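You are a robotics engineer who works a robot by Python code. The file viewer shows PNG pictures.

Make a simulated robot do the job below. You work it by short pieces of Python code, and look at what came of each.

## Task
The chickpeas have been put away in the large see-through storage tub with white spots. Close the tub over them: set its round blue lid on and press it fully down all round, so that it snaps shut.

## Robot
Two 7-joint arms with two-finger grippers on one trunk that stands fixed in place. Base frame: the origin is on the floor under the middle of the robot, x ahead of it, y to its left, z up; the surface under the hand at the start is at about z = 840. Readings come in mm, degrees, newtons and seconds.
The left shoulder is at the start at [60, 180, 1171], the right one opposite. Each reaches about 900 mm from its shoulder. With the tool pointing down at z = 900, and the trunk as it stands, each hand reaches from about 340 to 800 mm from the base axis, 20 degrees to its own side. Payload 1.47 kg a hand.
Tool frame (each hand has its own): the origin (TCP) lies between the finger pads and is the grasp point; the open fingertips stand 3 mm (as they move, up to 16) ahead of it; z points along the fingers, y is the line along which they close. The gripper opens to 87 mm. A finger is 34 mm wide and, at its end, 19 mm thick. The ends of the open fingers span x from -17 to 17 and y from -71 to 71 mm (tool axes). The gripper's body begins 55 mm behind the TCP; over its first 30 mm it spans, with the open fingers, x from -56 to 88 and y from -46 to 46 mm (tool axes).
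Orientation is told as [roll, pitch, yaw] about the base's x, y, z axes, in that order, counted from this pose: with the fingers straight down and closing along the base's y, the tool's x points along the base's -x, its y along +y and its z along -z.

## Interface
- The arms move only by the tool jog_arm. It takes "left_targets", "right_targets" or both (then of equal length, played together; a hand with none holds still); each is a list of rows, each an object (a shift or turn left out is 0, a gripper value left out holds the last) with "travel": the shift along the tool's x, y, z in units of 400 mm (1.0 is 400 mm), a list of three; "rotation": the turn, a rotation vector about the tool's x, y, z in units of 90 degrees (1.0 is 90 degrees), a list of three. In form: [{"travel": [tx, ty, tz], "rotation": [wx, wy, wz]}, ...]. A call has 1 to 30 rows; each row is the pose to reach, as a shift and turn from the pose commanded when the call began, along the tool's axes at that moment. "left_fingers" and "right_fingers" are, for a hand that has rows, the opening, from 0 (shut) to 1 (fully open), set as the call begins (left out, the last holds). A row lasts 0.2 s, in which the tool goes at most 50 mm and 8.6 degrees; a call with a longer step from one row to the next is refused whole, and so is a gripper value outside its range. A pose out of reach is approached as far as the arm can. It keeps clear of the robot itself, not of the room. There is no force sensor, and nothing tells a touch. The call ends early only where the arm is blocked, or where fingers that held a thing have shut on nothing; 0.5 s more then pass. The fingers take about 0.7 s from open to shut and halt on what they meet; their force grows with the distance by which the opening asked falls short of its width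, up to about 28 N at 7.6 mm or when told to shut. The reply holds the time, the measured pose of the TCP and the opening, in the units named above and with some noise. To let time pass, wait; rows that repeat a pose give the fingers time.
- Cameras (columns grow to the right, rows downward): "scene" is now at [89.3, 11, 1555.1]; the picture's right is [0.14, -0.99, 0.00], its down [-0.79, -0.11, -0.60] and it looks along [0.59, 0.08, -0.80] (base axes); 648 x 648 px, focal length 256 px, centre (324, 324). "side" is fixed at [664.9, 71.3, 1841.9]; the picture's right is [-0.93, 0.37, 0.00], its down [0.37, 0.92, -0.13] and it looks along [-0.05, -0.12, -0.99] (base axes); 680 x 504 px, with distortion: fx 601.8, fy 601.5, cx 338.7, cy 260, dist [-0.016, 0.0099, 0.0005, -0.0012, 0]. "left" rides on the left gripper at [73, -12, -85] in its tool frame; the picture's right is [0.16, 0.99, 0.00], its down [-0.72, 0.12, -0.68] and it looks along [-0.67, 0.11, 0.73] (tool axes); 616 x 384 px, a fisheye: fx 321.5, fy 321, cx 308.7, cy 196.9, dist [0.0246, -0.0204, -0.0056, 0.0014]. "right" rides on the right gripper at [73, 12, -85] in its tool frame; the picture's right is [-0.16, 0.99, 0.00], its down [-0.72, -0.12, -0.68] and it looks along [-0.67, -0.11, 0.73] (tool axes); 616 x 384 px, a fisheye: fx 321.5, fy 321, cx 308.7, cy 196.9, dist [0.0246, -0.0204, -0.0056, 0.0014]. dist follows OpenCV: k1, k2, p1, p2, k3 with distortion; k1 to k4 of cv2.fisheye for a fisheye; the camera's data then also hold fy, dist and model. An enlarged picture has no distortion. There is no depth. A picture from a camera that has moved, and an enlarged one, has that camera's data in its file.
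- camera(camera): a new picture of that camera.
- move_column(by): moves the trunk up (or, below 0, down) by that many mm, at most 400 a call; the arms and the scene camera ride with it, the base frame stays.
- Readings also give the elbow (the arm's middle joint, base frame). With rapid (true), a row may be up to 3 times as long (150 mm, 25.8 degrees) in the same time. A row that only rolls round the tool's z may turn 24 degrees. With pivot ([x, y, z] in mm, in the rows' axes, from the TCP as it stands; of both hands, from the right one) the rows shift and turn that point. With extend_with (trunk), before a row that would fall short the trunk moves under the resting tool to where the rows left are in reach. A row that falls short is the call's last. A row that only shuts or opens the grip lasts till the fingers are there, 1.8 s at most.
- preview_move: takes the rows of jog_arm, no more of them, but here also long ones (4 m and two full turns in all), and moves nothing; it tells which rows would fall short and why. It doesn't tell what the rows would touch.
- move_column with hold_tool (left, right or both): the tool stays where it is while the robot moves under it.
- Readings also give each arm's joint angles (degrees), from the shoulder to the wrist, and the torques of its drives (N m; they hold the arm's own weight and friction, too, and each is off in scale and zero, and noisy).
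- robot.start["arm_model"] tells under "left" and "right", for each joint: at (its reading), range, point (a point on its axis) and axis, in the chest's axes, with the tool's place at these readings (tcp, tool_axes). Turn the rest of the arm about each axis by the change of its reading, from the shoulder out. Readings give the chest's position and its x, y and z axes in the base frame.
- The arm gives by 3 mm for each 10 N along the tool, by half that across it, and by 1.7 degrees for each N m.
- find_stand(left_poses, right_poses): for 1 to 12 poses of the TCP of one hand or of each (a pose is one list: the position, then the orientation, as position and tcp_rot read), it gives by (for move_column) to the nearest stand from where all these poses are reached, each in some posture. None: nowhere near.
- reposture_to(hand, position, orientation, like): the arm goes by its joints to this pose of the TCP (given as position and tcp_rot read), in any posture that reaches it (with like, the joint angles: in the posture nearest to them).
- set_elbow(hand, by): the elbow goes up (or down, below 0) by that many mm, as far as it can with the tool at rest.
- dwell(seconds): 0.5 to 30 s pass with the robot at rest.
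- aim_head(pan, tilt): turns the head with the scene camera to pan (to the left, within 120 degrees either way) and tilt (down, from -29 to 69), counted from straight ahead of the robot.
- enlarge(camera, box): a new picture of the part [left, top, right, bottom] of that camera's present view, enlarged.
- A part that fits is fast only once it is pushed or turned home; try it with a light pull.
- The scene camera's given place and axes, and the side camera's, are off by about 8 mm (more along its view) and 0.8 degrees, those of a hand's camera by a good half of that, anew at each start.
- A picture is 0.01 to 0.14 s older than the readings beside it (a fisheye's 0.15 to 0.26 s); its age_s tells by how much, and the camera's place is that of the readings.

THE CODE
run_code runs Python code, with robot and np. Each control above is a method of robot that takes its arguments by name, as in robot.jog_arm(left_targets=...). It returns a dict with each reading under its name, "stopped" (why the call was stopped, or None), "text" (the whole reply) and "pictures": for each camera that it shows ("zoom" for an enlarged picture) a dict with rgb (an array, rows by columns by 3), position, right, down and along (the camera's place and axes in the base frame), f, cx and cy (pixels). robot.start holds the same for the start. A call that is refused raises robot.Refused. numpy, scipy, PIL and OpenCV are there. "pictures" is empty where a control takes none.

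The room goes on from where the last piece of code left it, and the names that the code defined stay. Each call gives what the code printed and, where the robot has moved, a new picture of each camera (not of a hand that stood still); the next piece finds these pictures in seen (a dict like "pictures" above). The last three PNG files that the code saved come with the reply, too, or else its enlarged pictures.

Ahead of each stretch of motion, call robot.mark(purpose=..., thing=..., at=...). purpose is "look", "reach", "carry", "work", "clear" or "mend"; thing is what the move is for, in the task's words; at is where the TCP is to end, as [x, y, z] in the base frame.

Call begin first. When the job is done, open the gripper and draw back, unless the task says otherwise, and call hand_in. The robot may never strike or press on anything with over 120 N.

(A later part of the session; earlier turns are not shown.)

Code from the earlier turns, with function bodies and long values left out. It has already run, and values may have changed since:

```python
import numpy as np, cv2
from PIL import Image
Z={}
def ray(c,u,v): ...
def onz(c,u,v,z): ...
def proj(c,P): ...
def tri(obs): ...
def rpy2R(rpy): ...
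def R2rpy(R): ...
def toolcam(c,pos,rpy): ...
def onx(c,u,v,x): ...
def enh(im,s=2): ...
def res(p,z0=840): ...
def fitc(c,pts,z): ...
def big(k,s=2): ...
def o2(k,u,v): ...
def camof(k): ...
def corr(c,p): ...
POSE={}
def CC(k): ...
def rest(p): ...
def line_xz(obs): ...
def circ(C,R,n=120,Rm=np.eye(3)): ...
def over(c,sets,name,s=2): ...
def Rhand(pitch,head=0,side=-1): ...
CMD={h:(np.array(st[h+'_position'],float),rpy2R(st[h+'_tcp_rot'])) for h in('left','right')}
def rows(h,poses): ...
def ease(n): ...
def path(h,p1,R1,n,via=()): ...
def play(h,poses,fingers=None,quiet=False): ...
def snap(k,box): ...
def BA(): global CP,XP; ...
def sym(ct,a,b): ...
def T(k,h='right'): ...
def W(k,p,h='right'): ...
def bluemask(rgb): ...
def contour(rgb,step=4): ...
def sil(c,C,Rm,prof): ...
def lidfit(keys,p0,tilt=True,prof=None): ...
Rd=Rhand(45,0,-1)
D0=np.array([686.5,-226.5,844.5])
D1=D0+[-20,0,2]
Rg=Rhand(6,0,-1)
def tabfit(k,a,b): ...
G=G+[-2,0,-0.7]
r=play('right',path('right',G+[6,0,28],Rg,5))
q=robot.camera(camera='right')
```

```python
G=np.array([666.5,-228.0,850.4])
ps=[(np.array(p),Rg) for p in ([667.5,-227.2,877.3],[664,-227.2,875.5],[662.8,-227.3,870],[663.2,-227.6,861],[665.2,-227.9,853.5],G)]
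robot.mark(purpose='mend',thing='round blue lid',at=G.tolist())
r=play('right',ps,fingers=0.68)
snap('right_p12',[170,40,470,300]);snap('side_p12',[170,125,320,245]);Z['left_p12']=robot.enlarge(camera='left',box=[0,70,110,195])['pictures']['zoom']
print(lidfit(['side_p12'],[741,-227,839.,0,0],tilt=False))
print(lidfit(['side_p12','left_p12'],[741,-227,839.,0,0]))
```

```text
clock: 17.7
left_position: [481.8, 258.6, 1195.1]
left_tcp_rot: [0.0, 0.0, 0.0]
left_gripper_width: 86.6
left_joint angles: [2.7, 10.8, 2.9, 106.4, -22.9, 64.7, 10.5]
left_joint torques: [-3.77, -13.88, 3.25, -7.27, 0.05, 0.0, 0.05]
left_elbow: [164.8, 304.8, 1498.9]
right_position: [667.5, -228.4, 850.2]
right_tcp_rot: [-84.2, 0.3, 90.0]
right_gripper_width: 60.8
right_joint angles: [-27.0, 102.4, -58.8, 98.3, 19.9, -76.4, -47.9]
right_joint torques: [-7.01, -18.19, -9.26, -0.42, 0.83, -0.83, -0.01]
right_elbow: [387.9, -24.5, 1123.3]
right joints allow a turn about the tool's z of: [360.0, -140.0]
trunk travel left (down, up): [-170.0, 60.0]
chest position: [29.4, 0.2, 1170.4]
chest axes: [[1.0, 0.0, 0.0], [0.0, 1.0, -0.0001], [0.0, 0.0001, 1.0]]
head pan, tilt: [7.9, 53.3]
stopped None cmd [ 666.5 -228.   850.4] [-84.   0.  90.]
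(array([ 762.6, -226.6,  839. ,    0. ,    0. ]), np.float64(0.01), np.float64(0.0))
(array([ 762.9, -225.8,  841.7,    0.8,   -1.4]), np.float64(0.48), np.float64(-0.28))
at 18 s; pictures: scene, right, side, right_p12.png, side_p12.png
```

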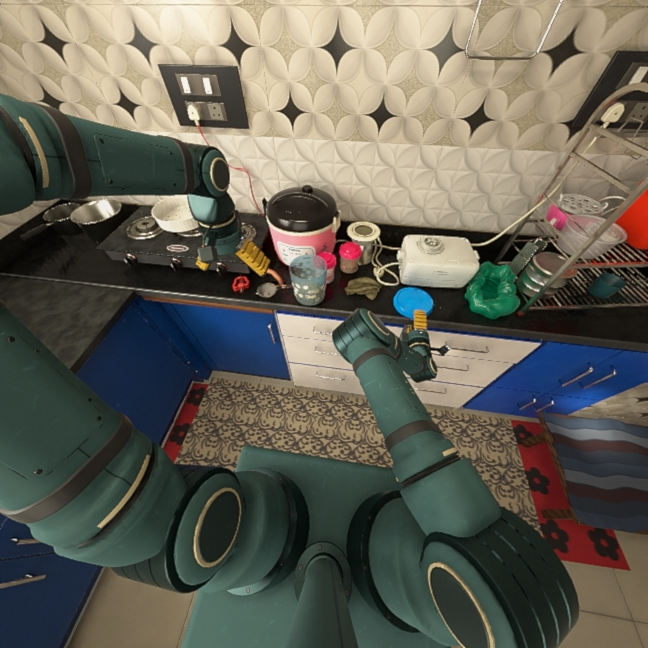

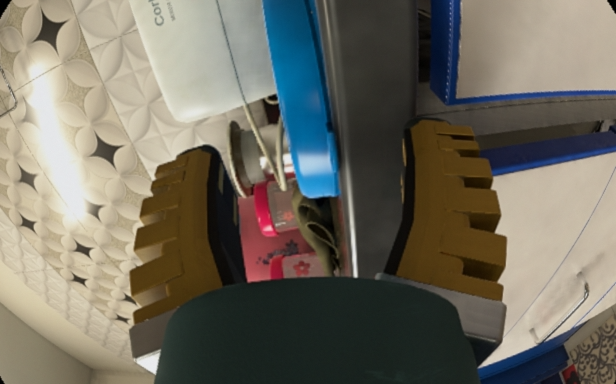

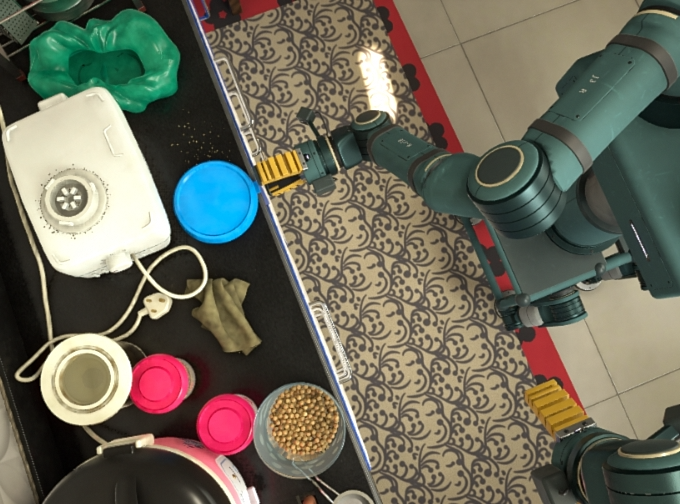

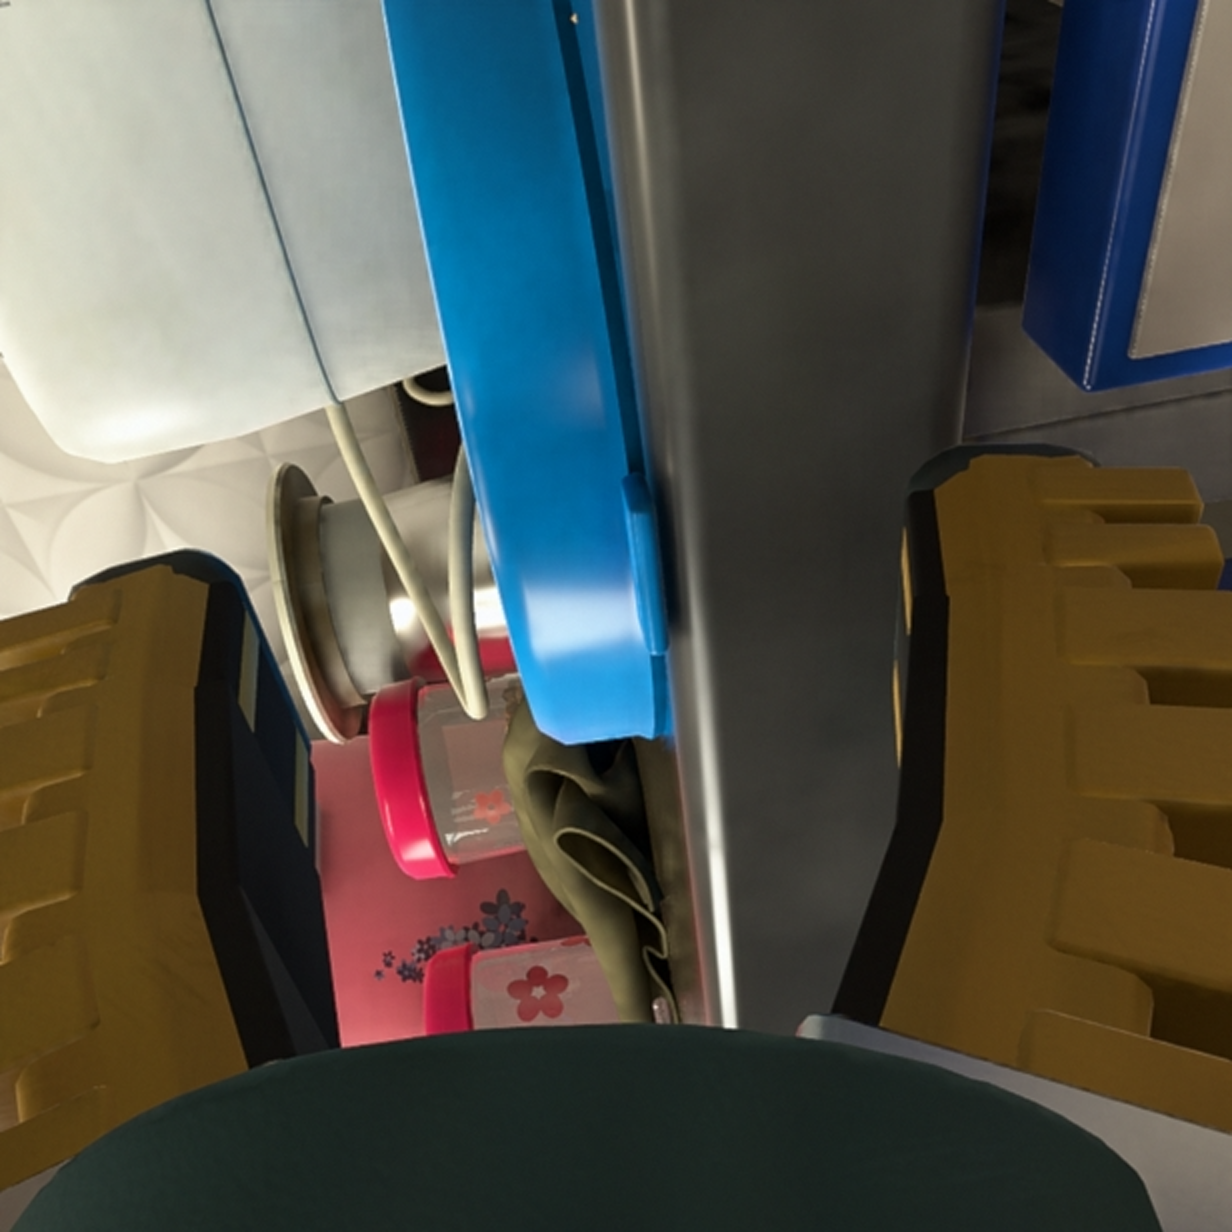

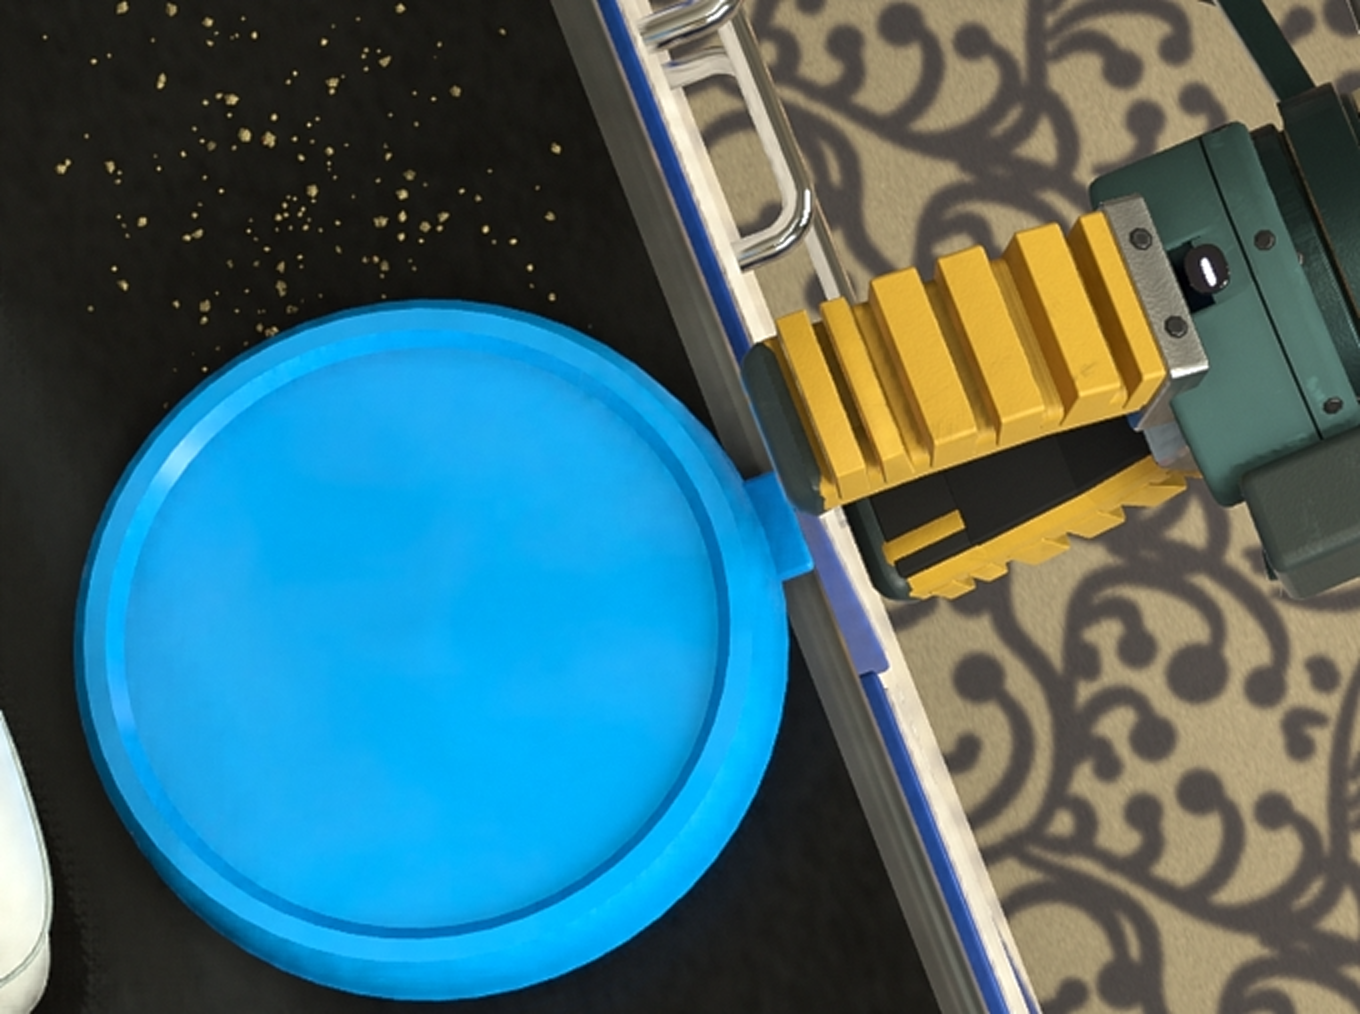

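```python
a,_=sym(T('right_p8'),(372,620),(418,742));b,_=sym(T('right_p12'),(247,612),(308,752))
dz=(Rd@((b-a)*[0,1,1]))[2];print(a,b,dz)
assert 2.5<dz<7
D0=np.array([692.5,-226.3,849.7-dz-4.2]);D1=D0+[-27,0,1]
G=np.array([666.3,-226.8,850.8])
def chain(h,segs):
    keep=CMD[h];out=[]
    for p,R,n,via in segs:
        out+=path(h,np.array(p,float),R,n,via);CMD[h]=out[-1]
    CMD[h]=keep;return out
ps=chain('right',[(D0,Rd,8,[[681,-227,858]]),(D1,Rd,6,[]),(G,Rg,8,[D1+[3,0,14]])])
robot.mark(purpose='mend',thing='round blue lid',at=G.tolist())
r=play('right',ps)
snap('right_p13',[170,40,470,300]);snap('side_p13',[170,125,320,245]);Z['left_p13']=robot.enlarge(camera='left',box=[0,70,110,195])['pictures']['zoom']
print(lidfit(['side_p13'],[741,-227,839.,0,0],tilt=False))
```

```text
[ 10.2 -25.1  12.1] [ 10.1 -32.4   5.4] 9.873822942737496
Traceback (most recent call last):
  File "code32", line 4, in <module>
    assert 2.5<dz<7
           ^^^^^^^^
AssertionError
at 18 s; pictures: none, as the robot has not moved
```

```python
for k,n,f_ in [('right_p1',(379,590),(423,737)),('right_p8',(372,620),(418,742)),('right_p6',(370,622),(417,745)),('right_p10',(262,608),(322,752)),('right_p12',(247,612),(308,752))]:
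    print(k,POSE[k]['right_gripper_width'],Z[k]['f'],Z[k]['cx'],Z[k]['cy'],T(k)['position'],onx(T(k),n[0]/2,n[1]/2,10.3),onx(T(k),f_[0]/2,f_[1]/2,-10.3))
```

```text
right_p1 38.5 560.5 280.6 369.4 [ 74.4  10.  -84.8] [ 10.3 -19.1   9.5] [-10.3 -19.4   9.2]
right_p8 49.5 494.0 293.4 374.5 [ 75.7  11.5 -84.7] [ 10.3 -25.1  11.9] [-10.3 -25.1  12.3]
right_p6 50.2 494.0 293.4 374.5 [ 73.7  12.  -85.2] [ 10.3 -23.7   8.6] [-10.3 -23.9   9.4]
right_p10 64.1 560.5 280.6 369.4 [ 74.2  11.9 -85.9] [ 10.3 -29.5   7.6] [-10.3 -29.4   7.2]
right_p12 60.8 560.5 280.6 369.4 [ 73.5  10.3 -86.8] [ 10.3 -32.3   5.1] [-10.3 -32.5   5.7]
at 18 s; pictures: none, as the robot has not moved
```

```python
dz=5.5
D0=np.array([693.5,-226.3,849.7-dz-4.2]);D1=D0+[-27,0,1]
G=np.array([666.3,-226.8,850.8])
def chain(h,segs):
    keep=CMD[h];out=[]
    for p,R,n,via in segs:
        out+=path(h,np.array(p,float),R,n,via);CMD[h]=out[-1]
    CMD[h]=keep;return out
ps=chain('right',[(D0,Rd,8,[[681,-227,858]]),(D1,Rd,6,[]),(G,Rg,8,[D1+[3,0,16]])])
robot.mark(purpose='mend',thing='round blue lid',at=G.tolist())
r=play('right',ps)
snap('right_p13',[170,40,470,300]);snap('side_p13',[170,125,320,245]);Z['left_p13']=robot.enlarge(camera='left',box=[0,70,110,195])['pictures']['zoom']
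print(lidfit(['side_p13'],[741,-227,839.,0,0],tilt=False))
```

```text
clock: 22.5
left_position: [481.9, 258.4, 1195.2]
left_tcp_rot: [0.0, 0.0, 0.0]
left_gripper_width: 86.6
left_joint angles: [2.7, 10.8, 2.9, 106.4, -22.9, 64.7, 10.5]
left_joint torques: [-3.92, -14.18, 3.11, -6.95, 0.04, 0.01, 0.07]
left_elbow: [164.8, 304.8, 1498.9]
right_position: [665.7, -227.7, 850.9]
right_tcp_rot: [-84.2, 0.1, 90.0]
right_gripper_width: 60.8
right_joint angles: [-26.9, 102.1, -58.5, 98.4, 19.6, -76.5, -48.1]
right_joint torques: [-6.92, -18.3, -8.8, -0.44, 0.92, -0.96, -0.04]
right_elbow: [387.5, -25.5, 1125.6]
right joints allow a turn about the tool's z of: [360.0, -140.0]
trunk travel left (down, up): [-170.0, 60.0]
chest position: [29.4, 0.0, 1170.5]
chest axes: [[1.0, 0.0, 0.0], [0.0, 1.0, 0.0001], [0.0, -0.0001, 1.0]]
head pan, tilt: [7.9, 53.3]
stopped None cmd [ 666.3 -226.8  850.8] [-84.   0.  90.]
(array([ 739.5, -227.2,  839. ,    0. ,    0. ]), np.float64(0.01), np.float64(0.0))
at 22 s; pictures: scene, side, right_p13.png, side_p13.png
```

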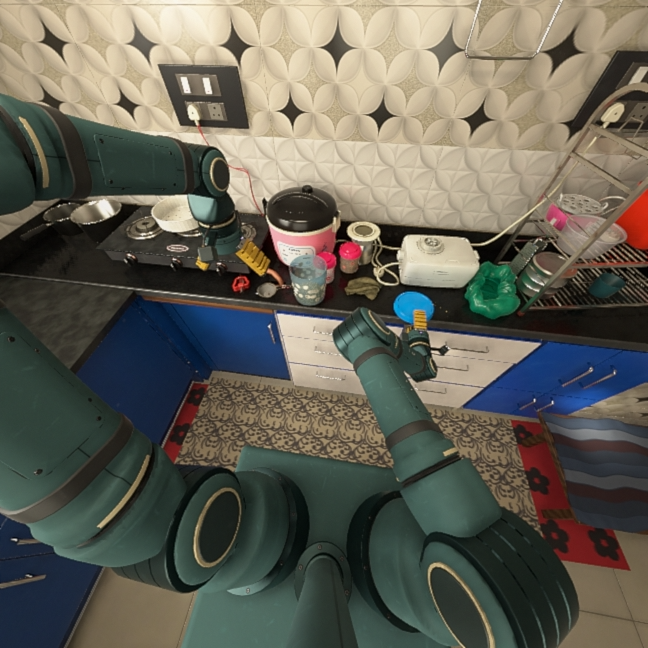

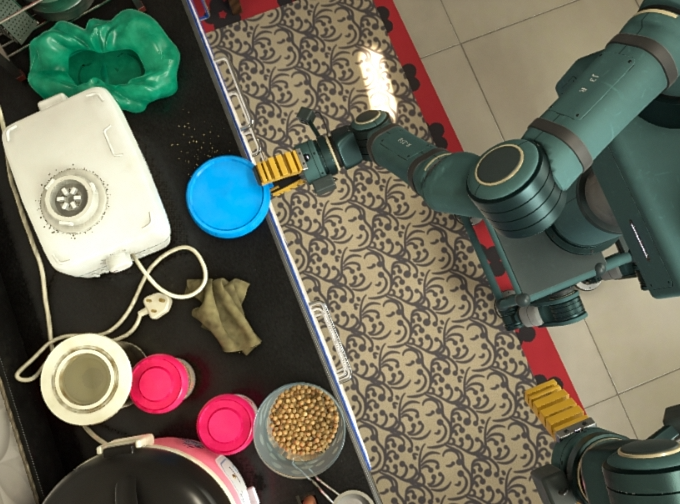

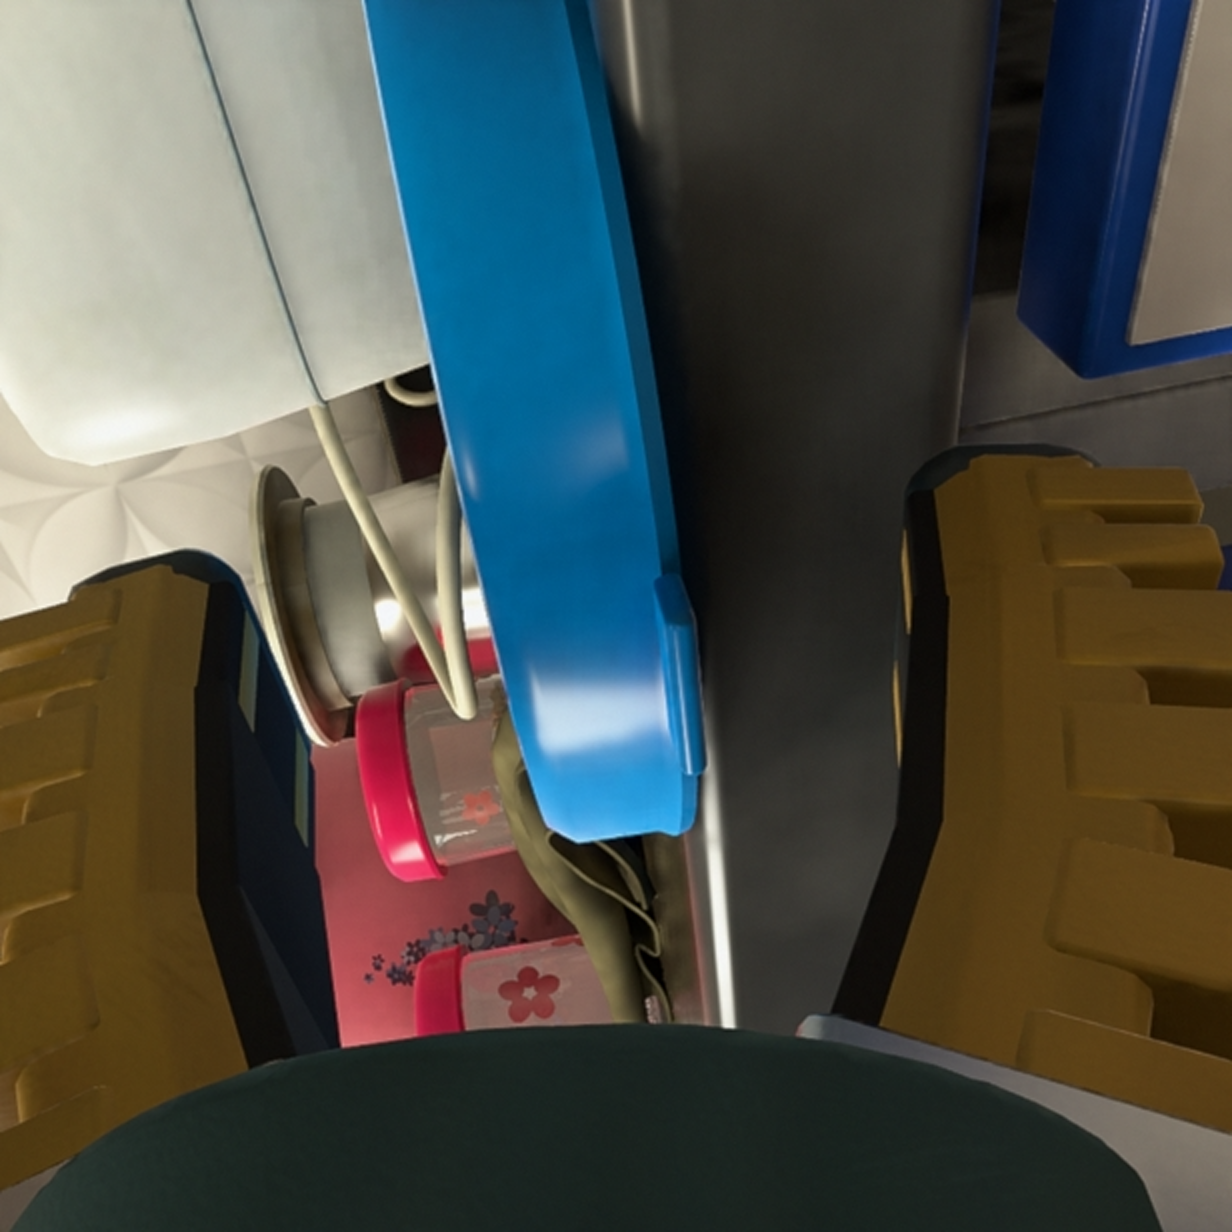

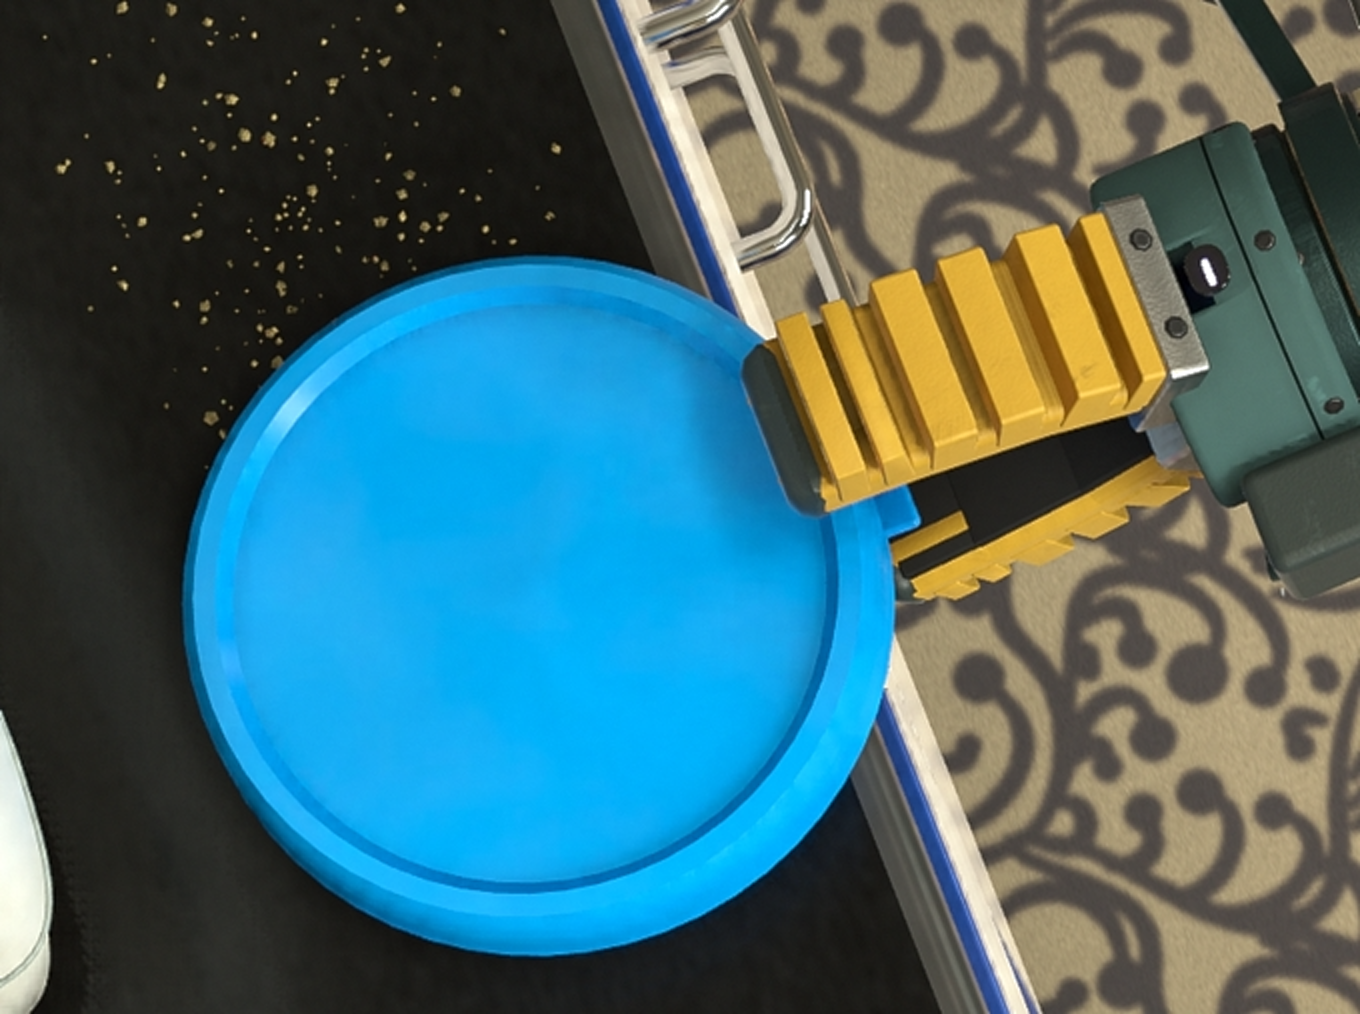

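```python
G=np.array([669.6,-226.8,852.2])
r=play('right',[(G,Rg)]*4,fingers=0.0)
snap('right_p14',[170,40,470,300]);snap('side_p14',[170,125,320,245]);Z['left_p14']=robot.enlarge(camera='left',box=[0,70,110,195])['pictures']['zoom']
print(lidfit(['side_p14'],[741,-227,840.,0,0],tilt=False))
print(lidfit(['side_p14','left_p14','right_p14'],[741,-227,840.,0,0]))
```

```text
clock: 23.8
left_position: [481.8, 258.5, 1195.1]
left_tcp_rot: [0.0, 0.0, 0.0]
left_gripper_width: 86.6
left_joint angles: [2.7, 10.8, 2.9, 106.4, -22.9, 64.7, 10.5]
left_joint torques: [-3.87, -14.17, 3.39, -7.1, 0.06, 0.02, 0.05]
left_elbow: [164.8, 304.8, 1498.9]
right_position: [669.4, -227.6, 851.3]
right_tcp_rot: [-84.4, 0.1, 90.0]
right_gripper_width: 10.3
right_joint angles: [-26.7, 102.0, -58.7, 97.9, 19.5, -76.3, -48.2]
right_joint torques: [-7.42, -18.45, -8.81, 0.1, 0.72, -0.81, 0.03]
right_elbow: [387.0, -25.5, 1126.2]
right joints allow a turn about the tool's z of: [360.0, -140.0]
trunk travel left (down, up): [-170.0, 60.0]
chest position: [29.3, 0.1, 1170.5]
chest axes: [[1.0, 0.0, 0.0001], [0.0, 1.0, 0.0], [-0.0001, 0.0, 1.0]]
head pan, tilt: [7.9, 53.3]
stopped None cmd [ 669.6 -226.8  852.2] [-84.   0.  90.]
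(array([ 741.2, -227. ,  840. ,    0. ,    0. ]), np.float64(0.01), np.float64(0.0))
(array([ 742. , -226.6,  841.5,   -0.3,   -0.6]), np.float64(0.77), np.float64(-0.24))
at 24 s; pictures: scene, right, side, right_p14.png, side_p14.png
```

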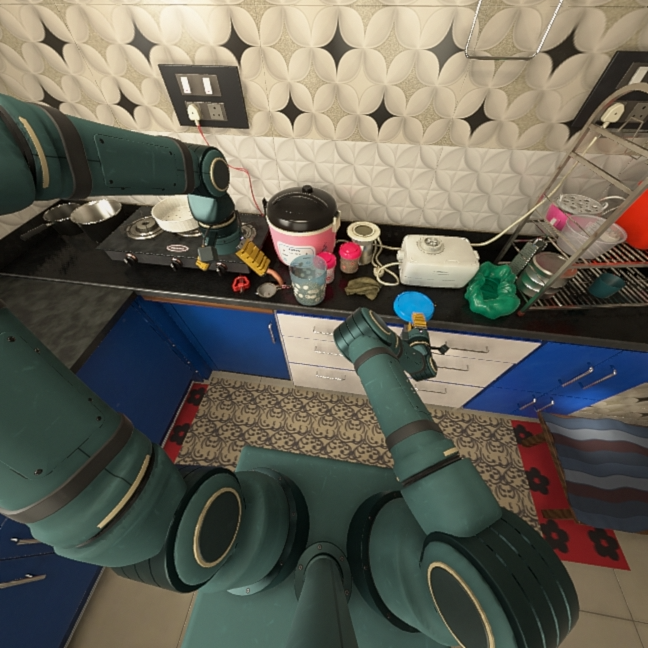

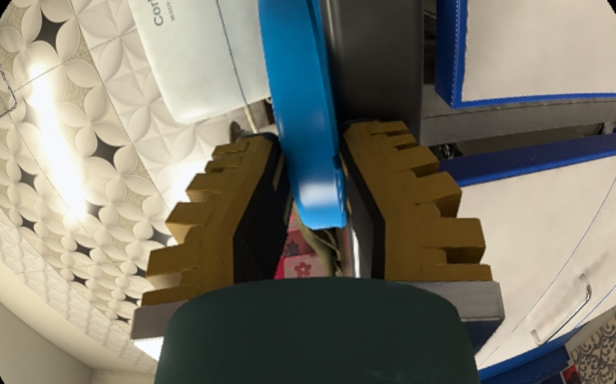

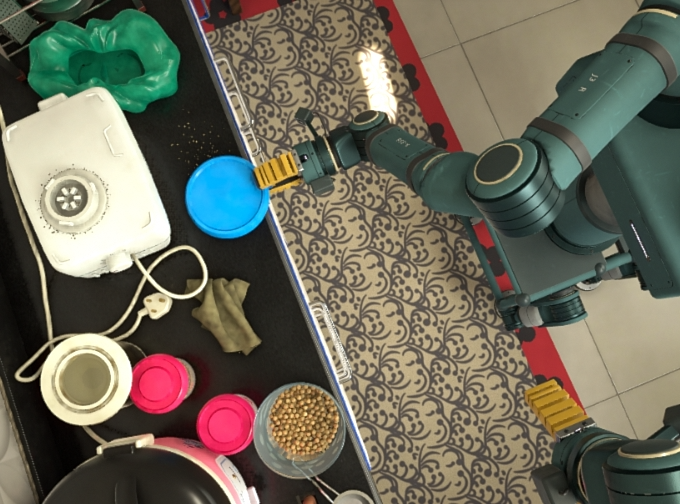

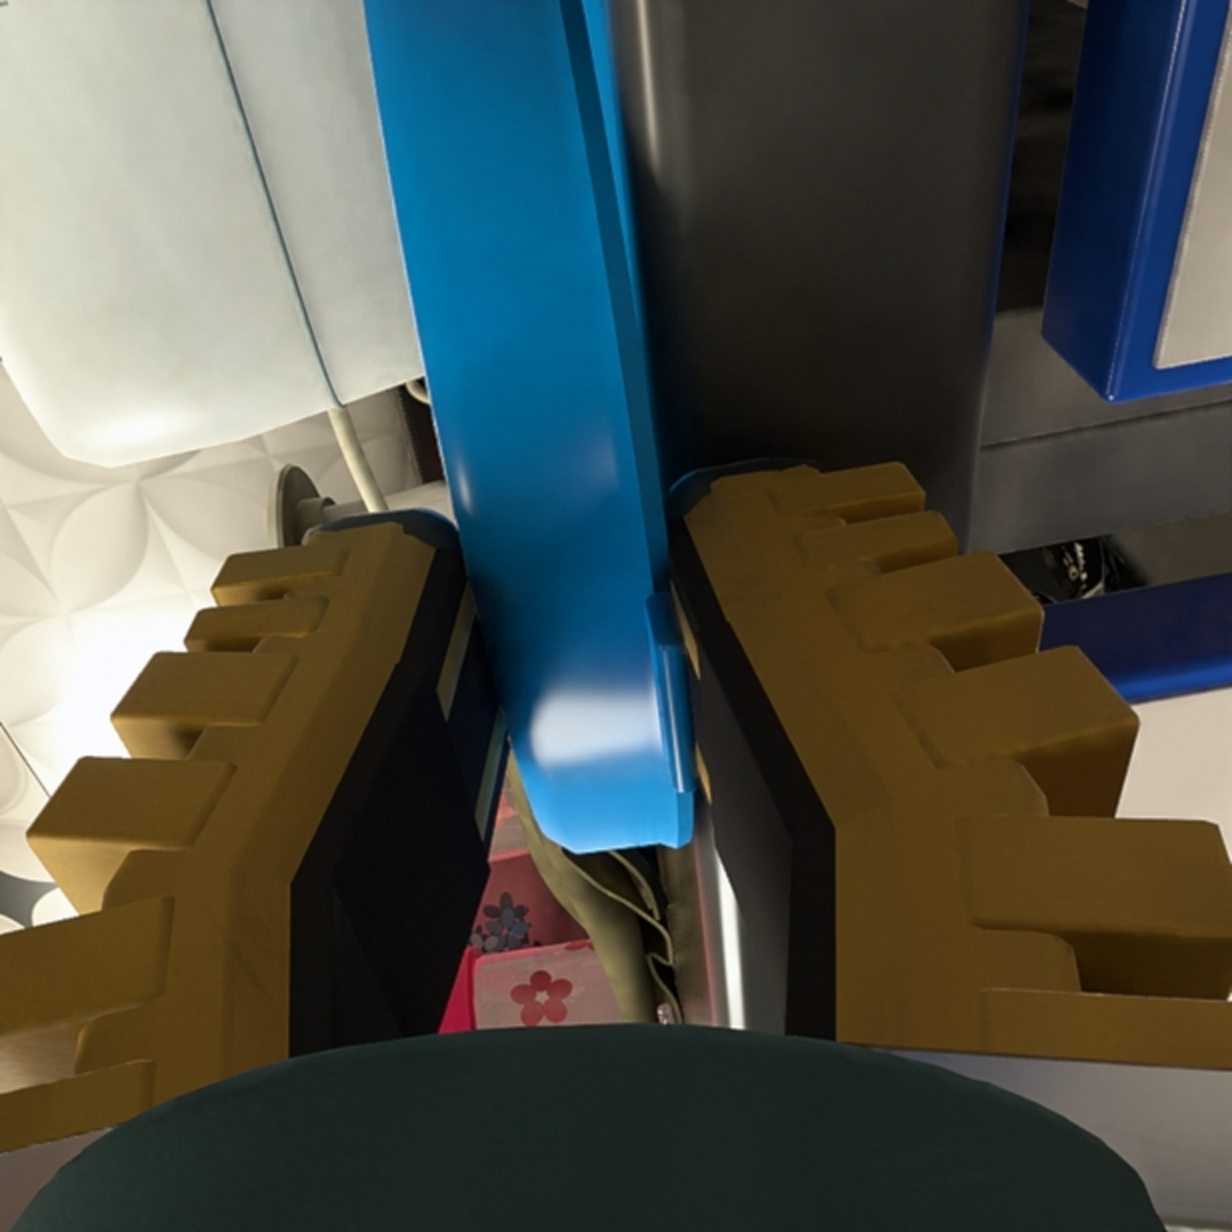

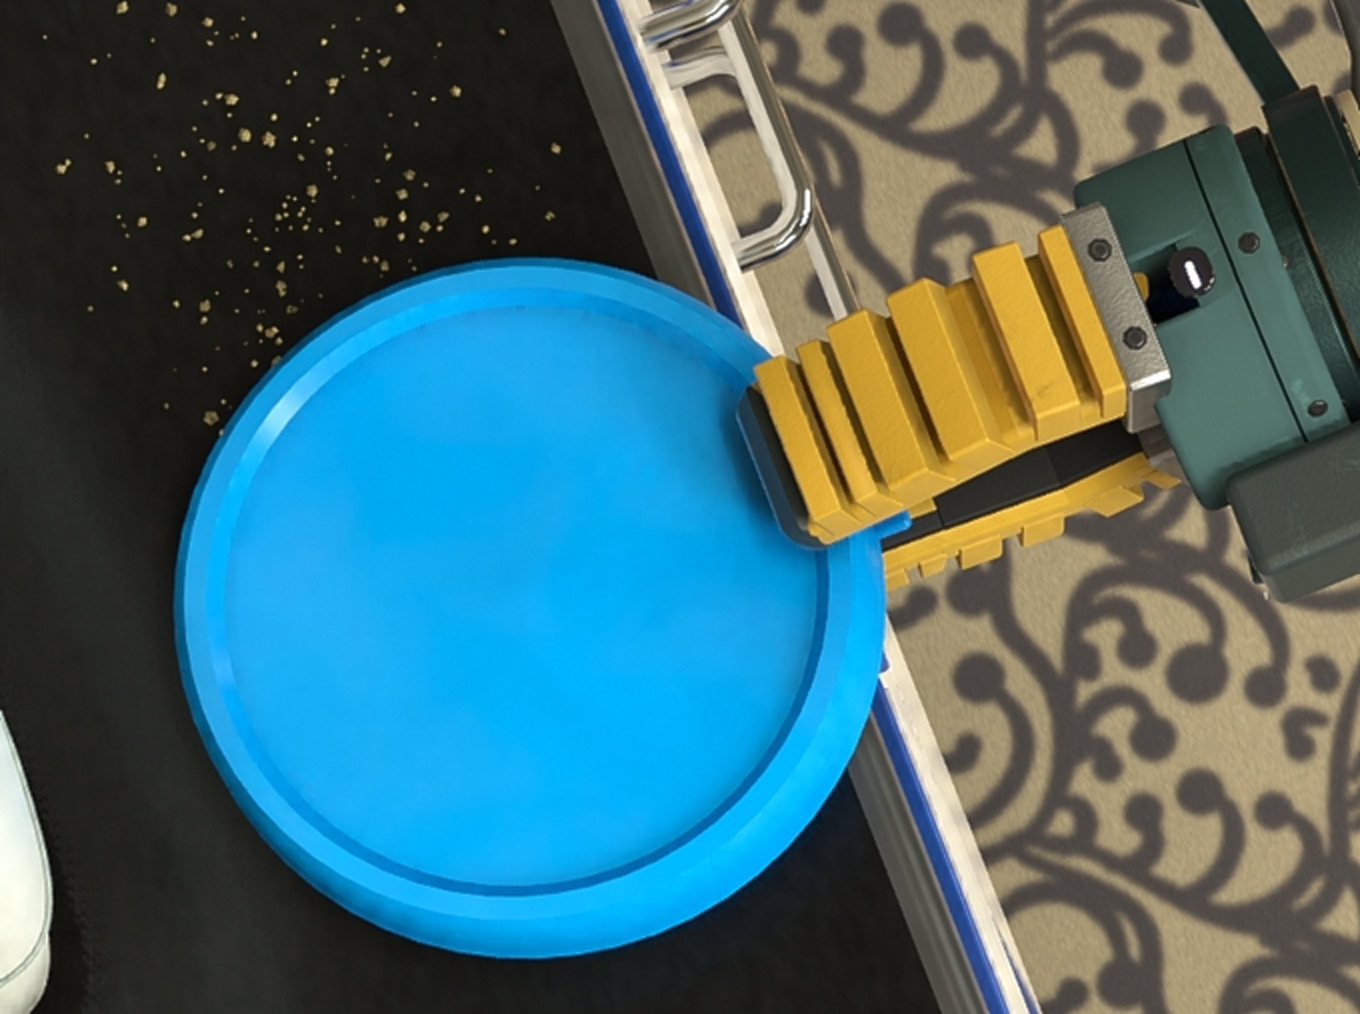

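```python
robot.mark(purpose='carry',thing='round blue lid',at=[690,124,985])
r=play('right',path('right',G+[0,2,32],Rg,5))
snap('right_p15',[170,40,470,300]);snap('side_p15',[170,120,320,245]);Z['left_p15']=robot.enlarge(camera='left',box=[0,70,110,200])['pictures']['zoom']
Z['scene_p15']=robot.enlarge(camera='scene',box=[385,270,455,340])['pictures']['zoom']
print(lidfit(['side_p15','left_p15','scene_p15'],[741,-227,872.,0,0]))
```

```text
clock: 25.3
left_position: [481.9, 258.5, 1195.1]
left_tcp_rot: [0.0, 0.0, 0.0]
left_gripper_width: 86.6
left_joint angles: [2.7, 10.9, 2.9, 106.4, -22.9, 64.7, 10.5]
left_joint torques: [-3.86, -14.02, 3.36, -7.04, 0.09, 0.09, 0.03]
left_elbow: [164.8, 304.8, 1498.9]
right_position: [670.2, -226.0, 884.0]
right_tcp_rot: [-84.1, 0.1, 90.0]
right_gripper_width: 10.3
right_joint angles: [-29.3, 98.5, -59.8, 102.1, 17.1, -75.9, -46.8]
right_joint torques: [-7.43, -18.71, -9.41, -0.4, 0.93, -1.02, 0.04]
right_elbow: [386.1, -16.6, 1155.4]
right joints allow a turn about the tool's z of: [360.0, -140.0]
trunk travel left (down, up): [-170.0, 60.0]
chest position: [29.4, 0.1, 1170.5]
chest axes: [[1.0, 0.0, 0.0], [0.0, 1.0, 0.0], [0.0, 0.0, 1.0]]
head pan, tilt: [7.9, 53.3]
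stopped None cmd [ 669.6 -224.8  884.2] [-84.   0.  90.]
(array([ 741.8, -225. ,  868.2,   -0.2,    3.8]), np.float64(0.63), np.float64(-0.31))
at 25 s; pictures: scene, right, side, right_p15.png, side_p15.png
```

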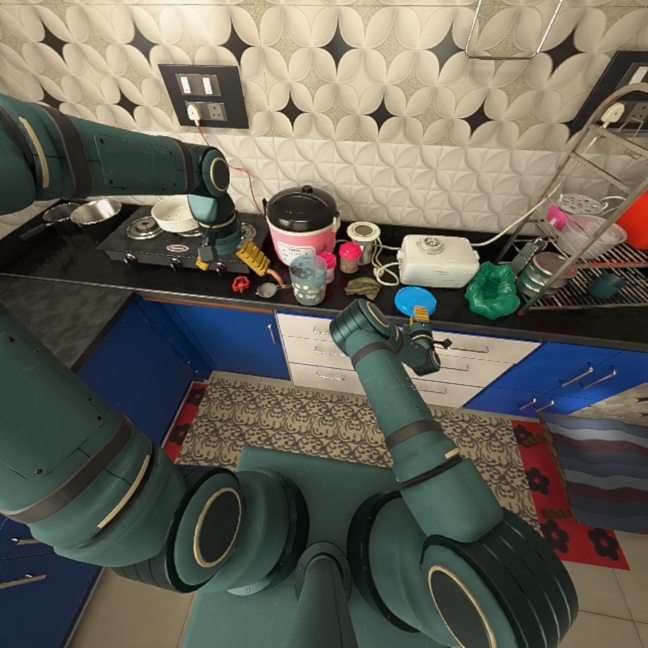

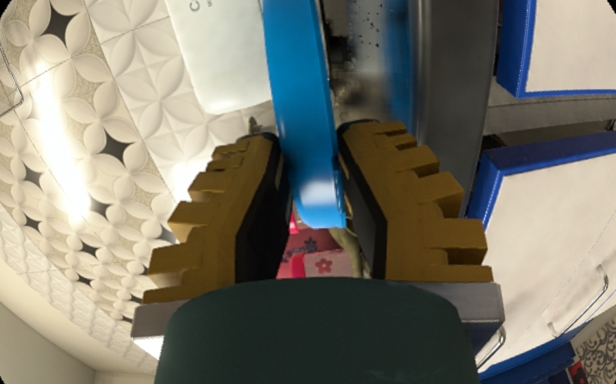

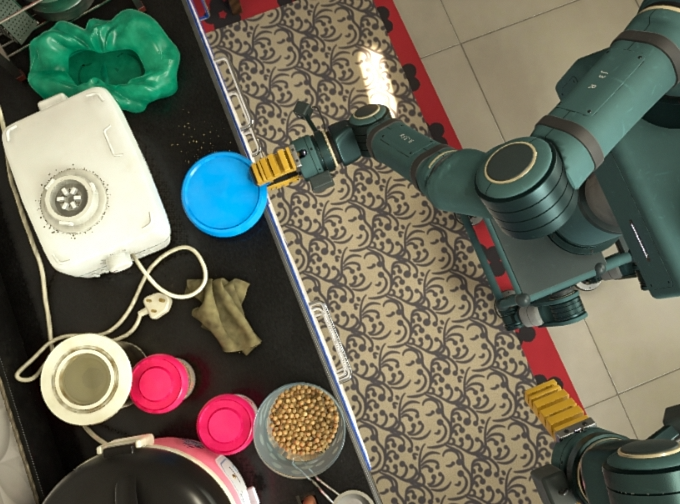

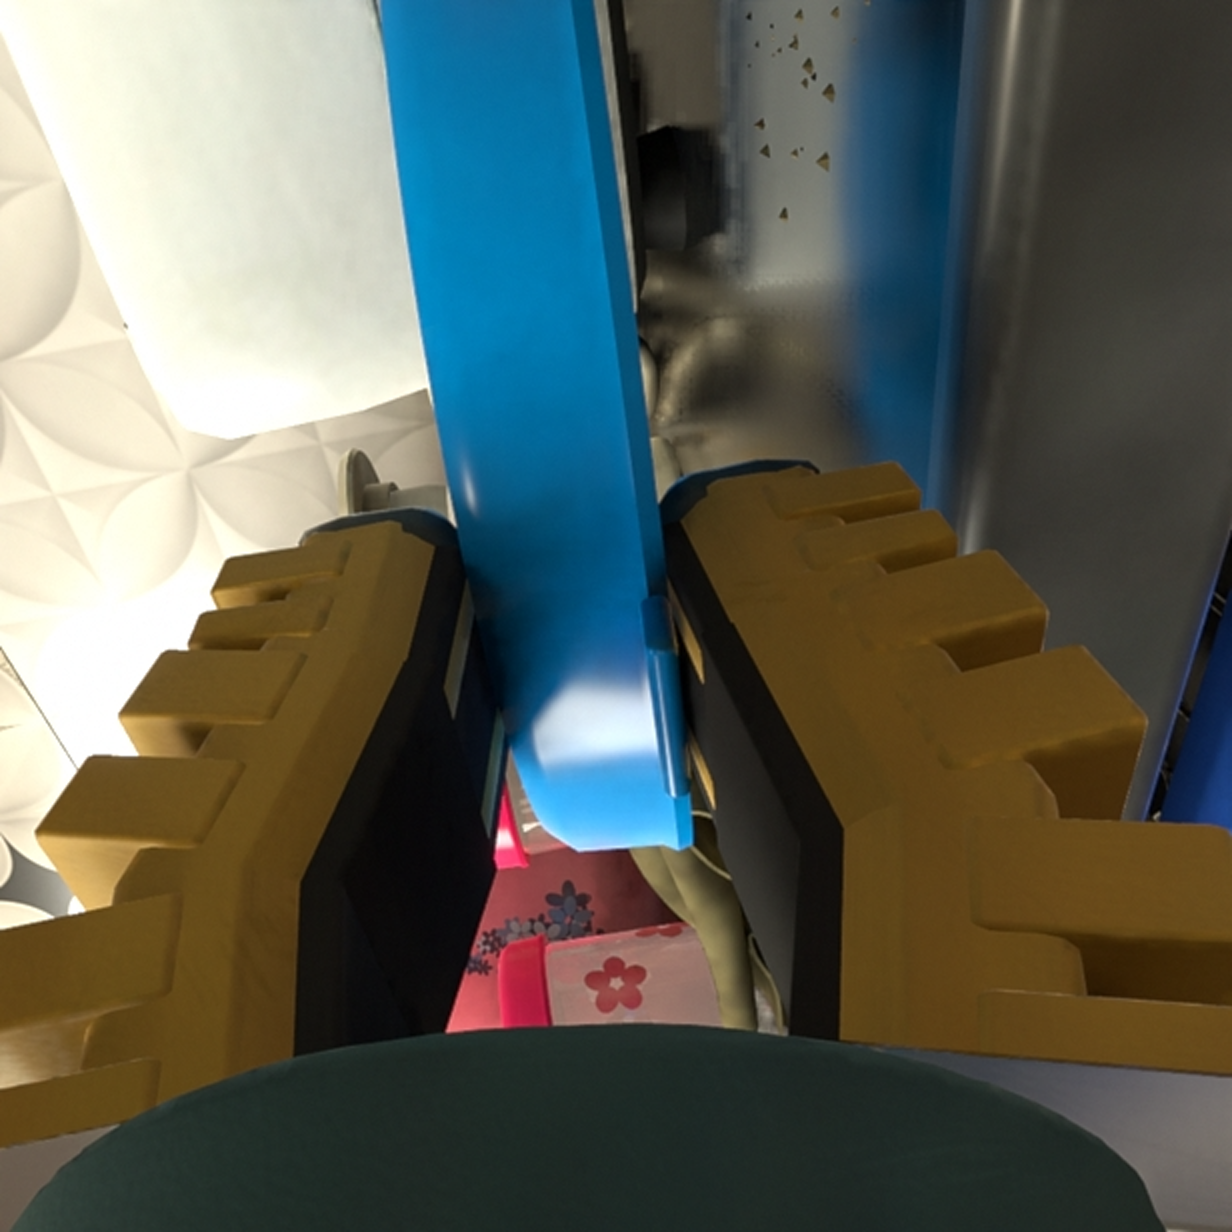

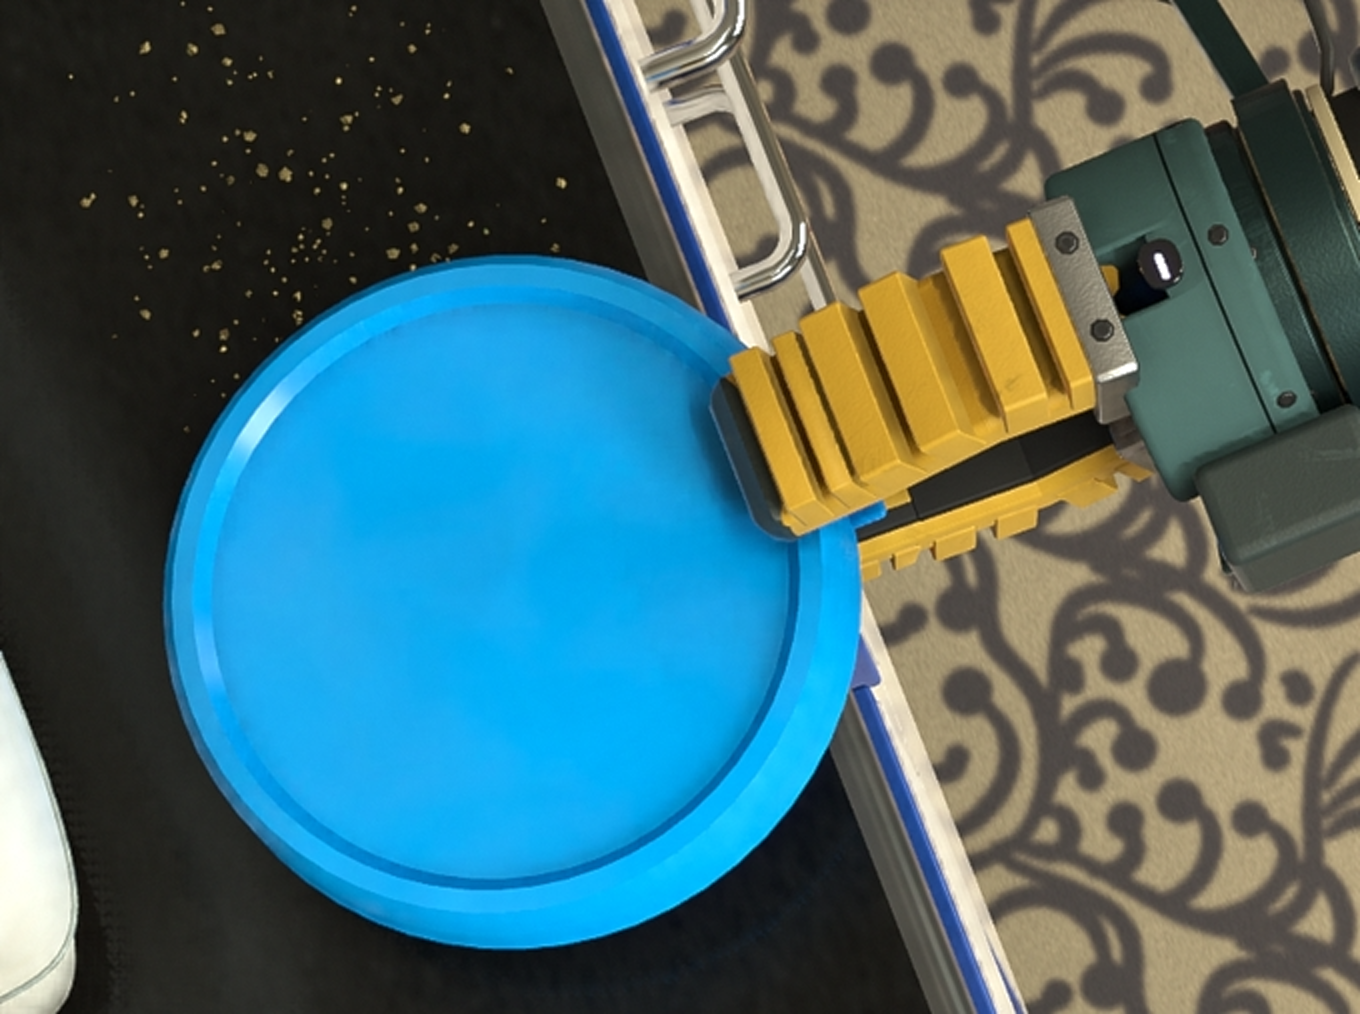

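```python
TUB=np.array([752.1,160.1,980.8]);HD=30
u=np.array([np.cos(np.radians(HD)),np.sin(np.radians(HD)),0])
Rh=Rhand(2,HD,-1);H=TUB-72*u+[0,0,44]
ps=path('right',H,Rh,16,via=[[670,-170,1020],[678,20,1035]])
pv=robot.preview_move(right_targets=rows('right',ps+[(H-[0,0,50],Rh)]))['text'];print(pv,H)
print(max(np.linalg.norm(np.diff([p for p,_ in ps],axis=0),axis=1)))
if 'every row' in pv:
    ps=path('right',H,Rh,18,via=[[670,-170,1020],[678,20,1035]])
    robot.mark(purpose='carry',thing='round blue lid',at=(H-[0,0,40]).tolist())
    r=play('right',ps)
    snap('right_p16',[170,0,470,300]);snap('side_p16',[230,365,380,500]);snap('left_p16',[130,125,290,285])
    Z['scene_p16']=robot.enlarge(camera='scene',box=[270,230,355,315])['pictures']['zoom']
    print(lidfit(['side_p16','left_p16','scene_p16'],[752,160,1012.,0,0]))
```

```text
every row is in reach [ 689.7  124.1 1024.8]
41.072684847436136
clock: 29.2
left_position: [481.8, 258.6, 1195.1]
left_tcp_rot: [0.0, 0.0, 0.0]
left_gripper_width: 86.6
left_joint angles: [2.7, 10.9, 2.9, 106.4, -22.9, 64.7, 10.5]
left_joint torques: [-3.88, -14.25, 3.17, -6.98, 0.08, 0.01, 0.04]
left_elbow: [164.8, 304.8, 1498.9]
right_position: [690.2, 122.4, 1025.0]
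right_tcp_rot: [-87.8, 0.4, 120.1]
right_gripper_width: 10.3
right_joint angles: [-58.6, 90.6, -58.1, 95.6, 6.1, -63.6, -47.4]
right_joint torques: [-6.58, -20.03, -9.68, -3.14, 0.81, -1.04, -0.01]
right_elbow: [278.2, 102.9, 1248.4]
right joints allow a turn about the tool's z of: [360.0, -160.0]
trunk travel left (down, up): [-170.0, 60.0]
chest position: [29.3, -0.5, 1170.7]
chest axes: [[1.0, 0.0, 0.0], [0.0, 1.0, -0.0001], [0.0, 0.0001, 1.0]]
head pan, tilt: [7.9, 53.3]
stopped None cmd [ 689.7  124.1 1024.8] [-88.   0. 120.]
(array([ 750.6,  159.6, 1014. ,   -1.1,    1.6]), np.float64(1.99), np.float64(-1.34))
at 29 s; pictures: scene, right, side, right_p16.png, side_p16.png, left_p16.png
```

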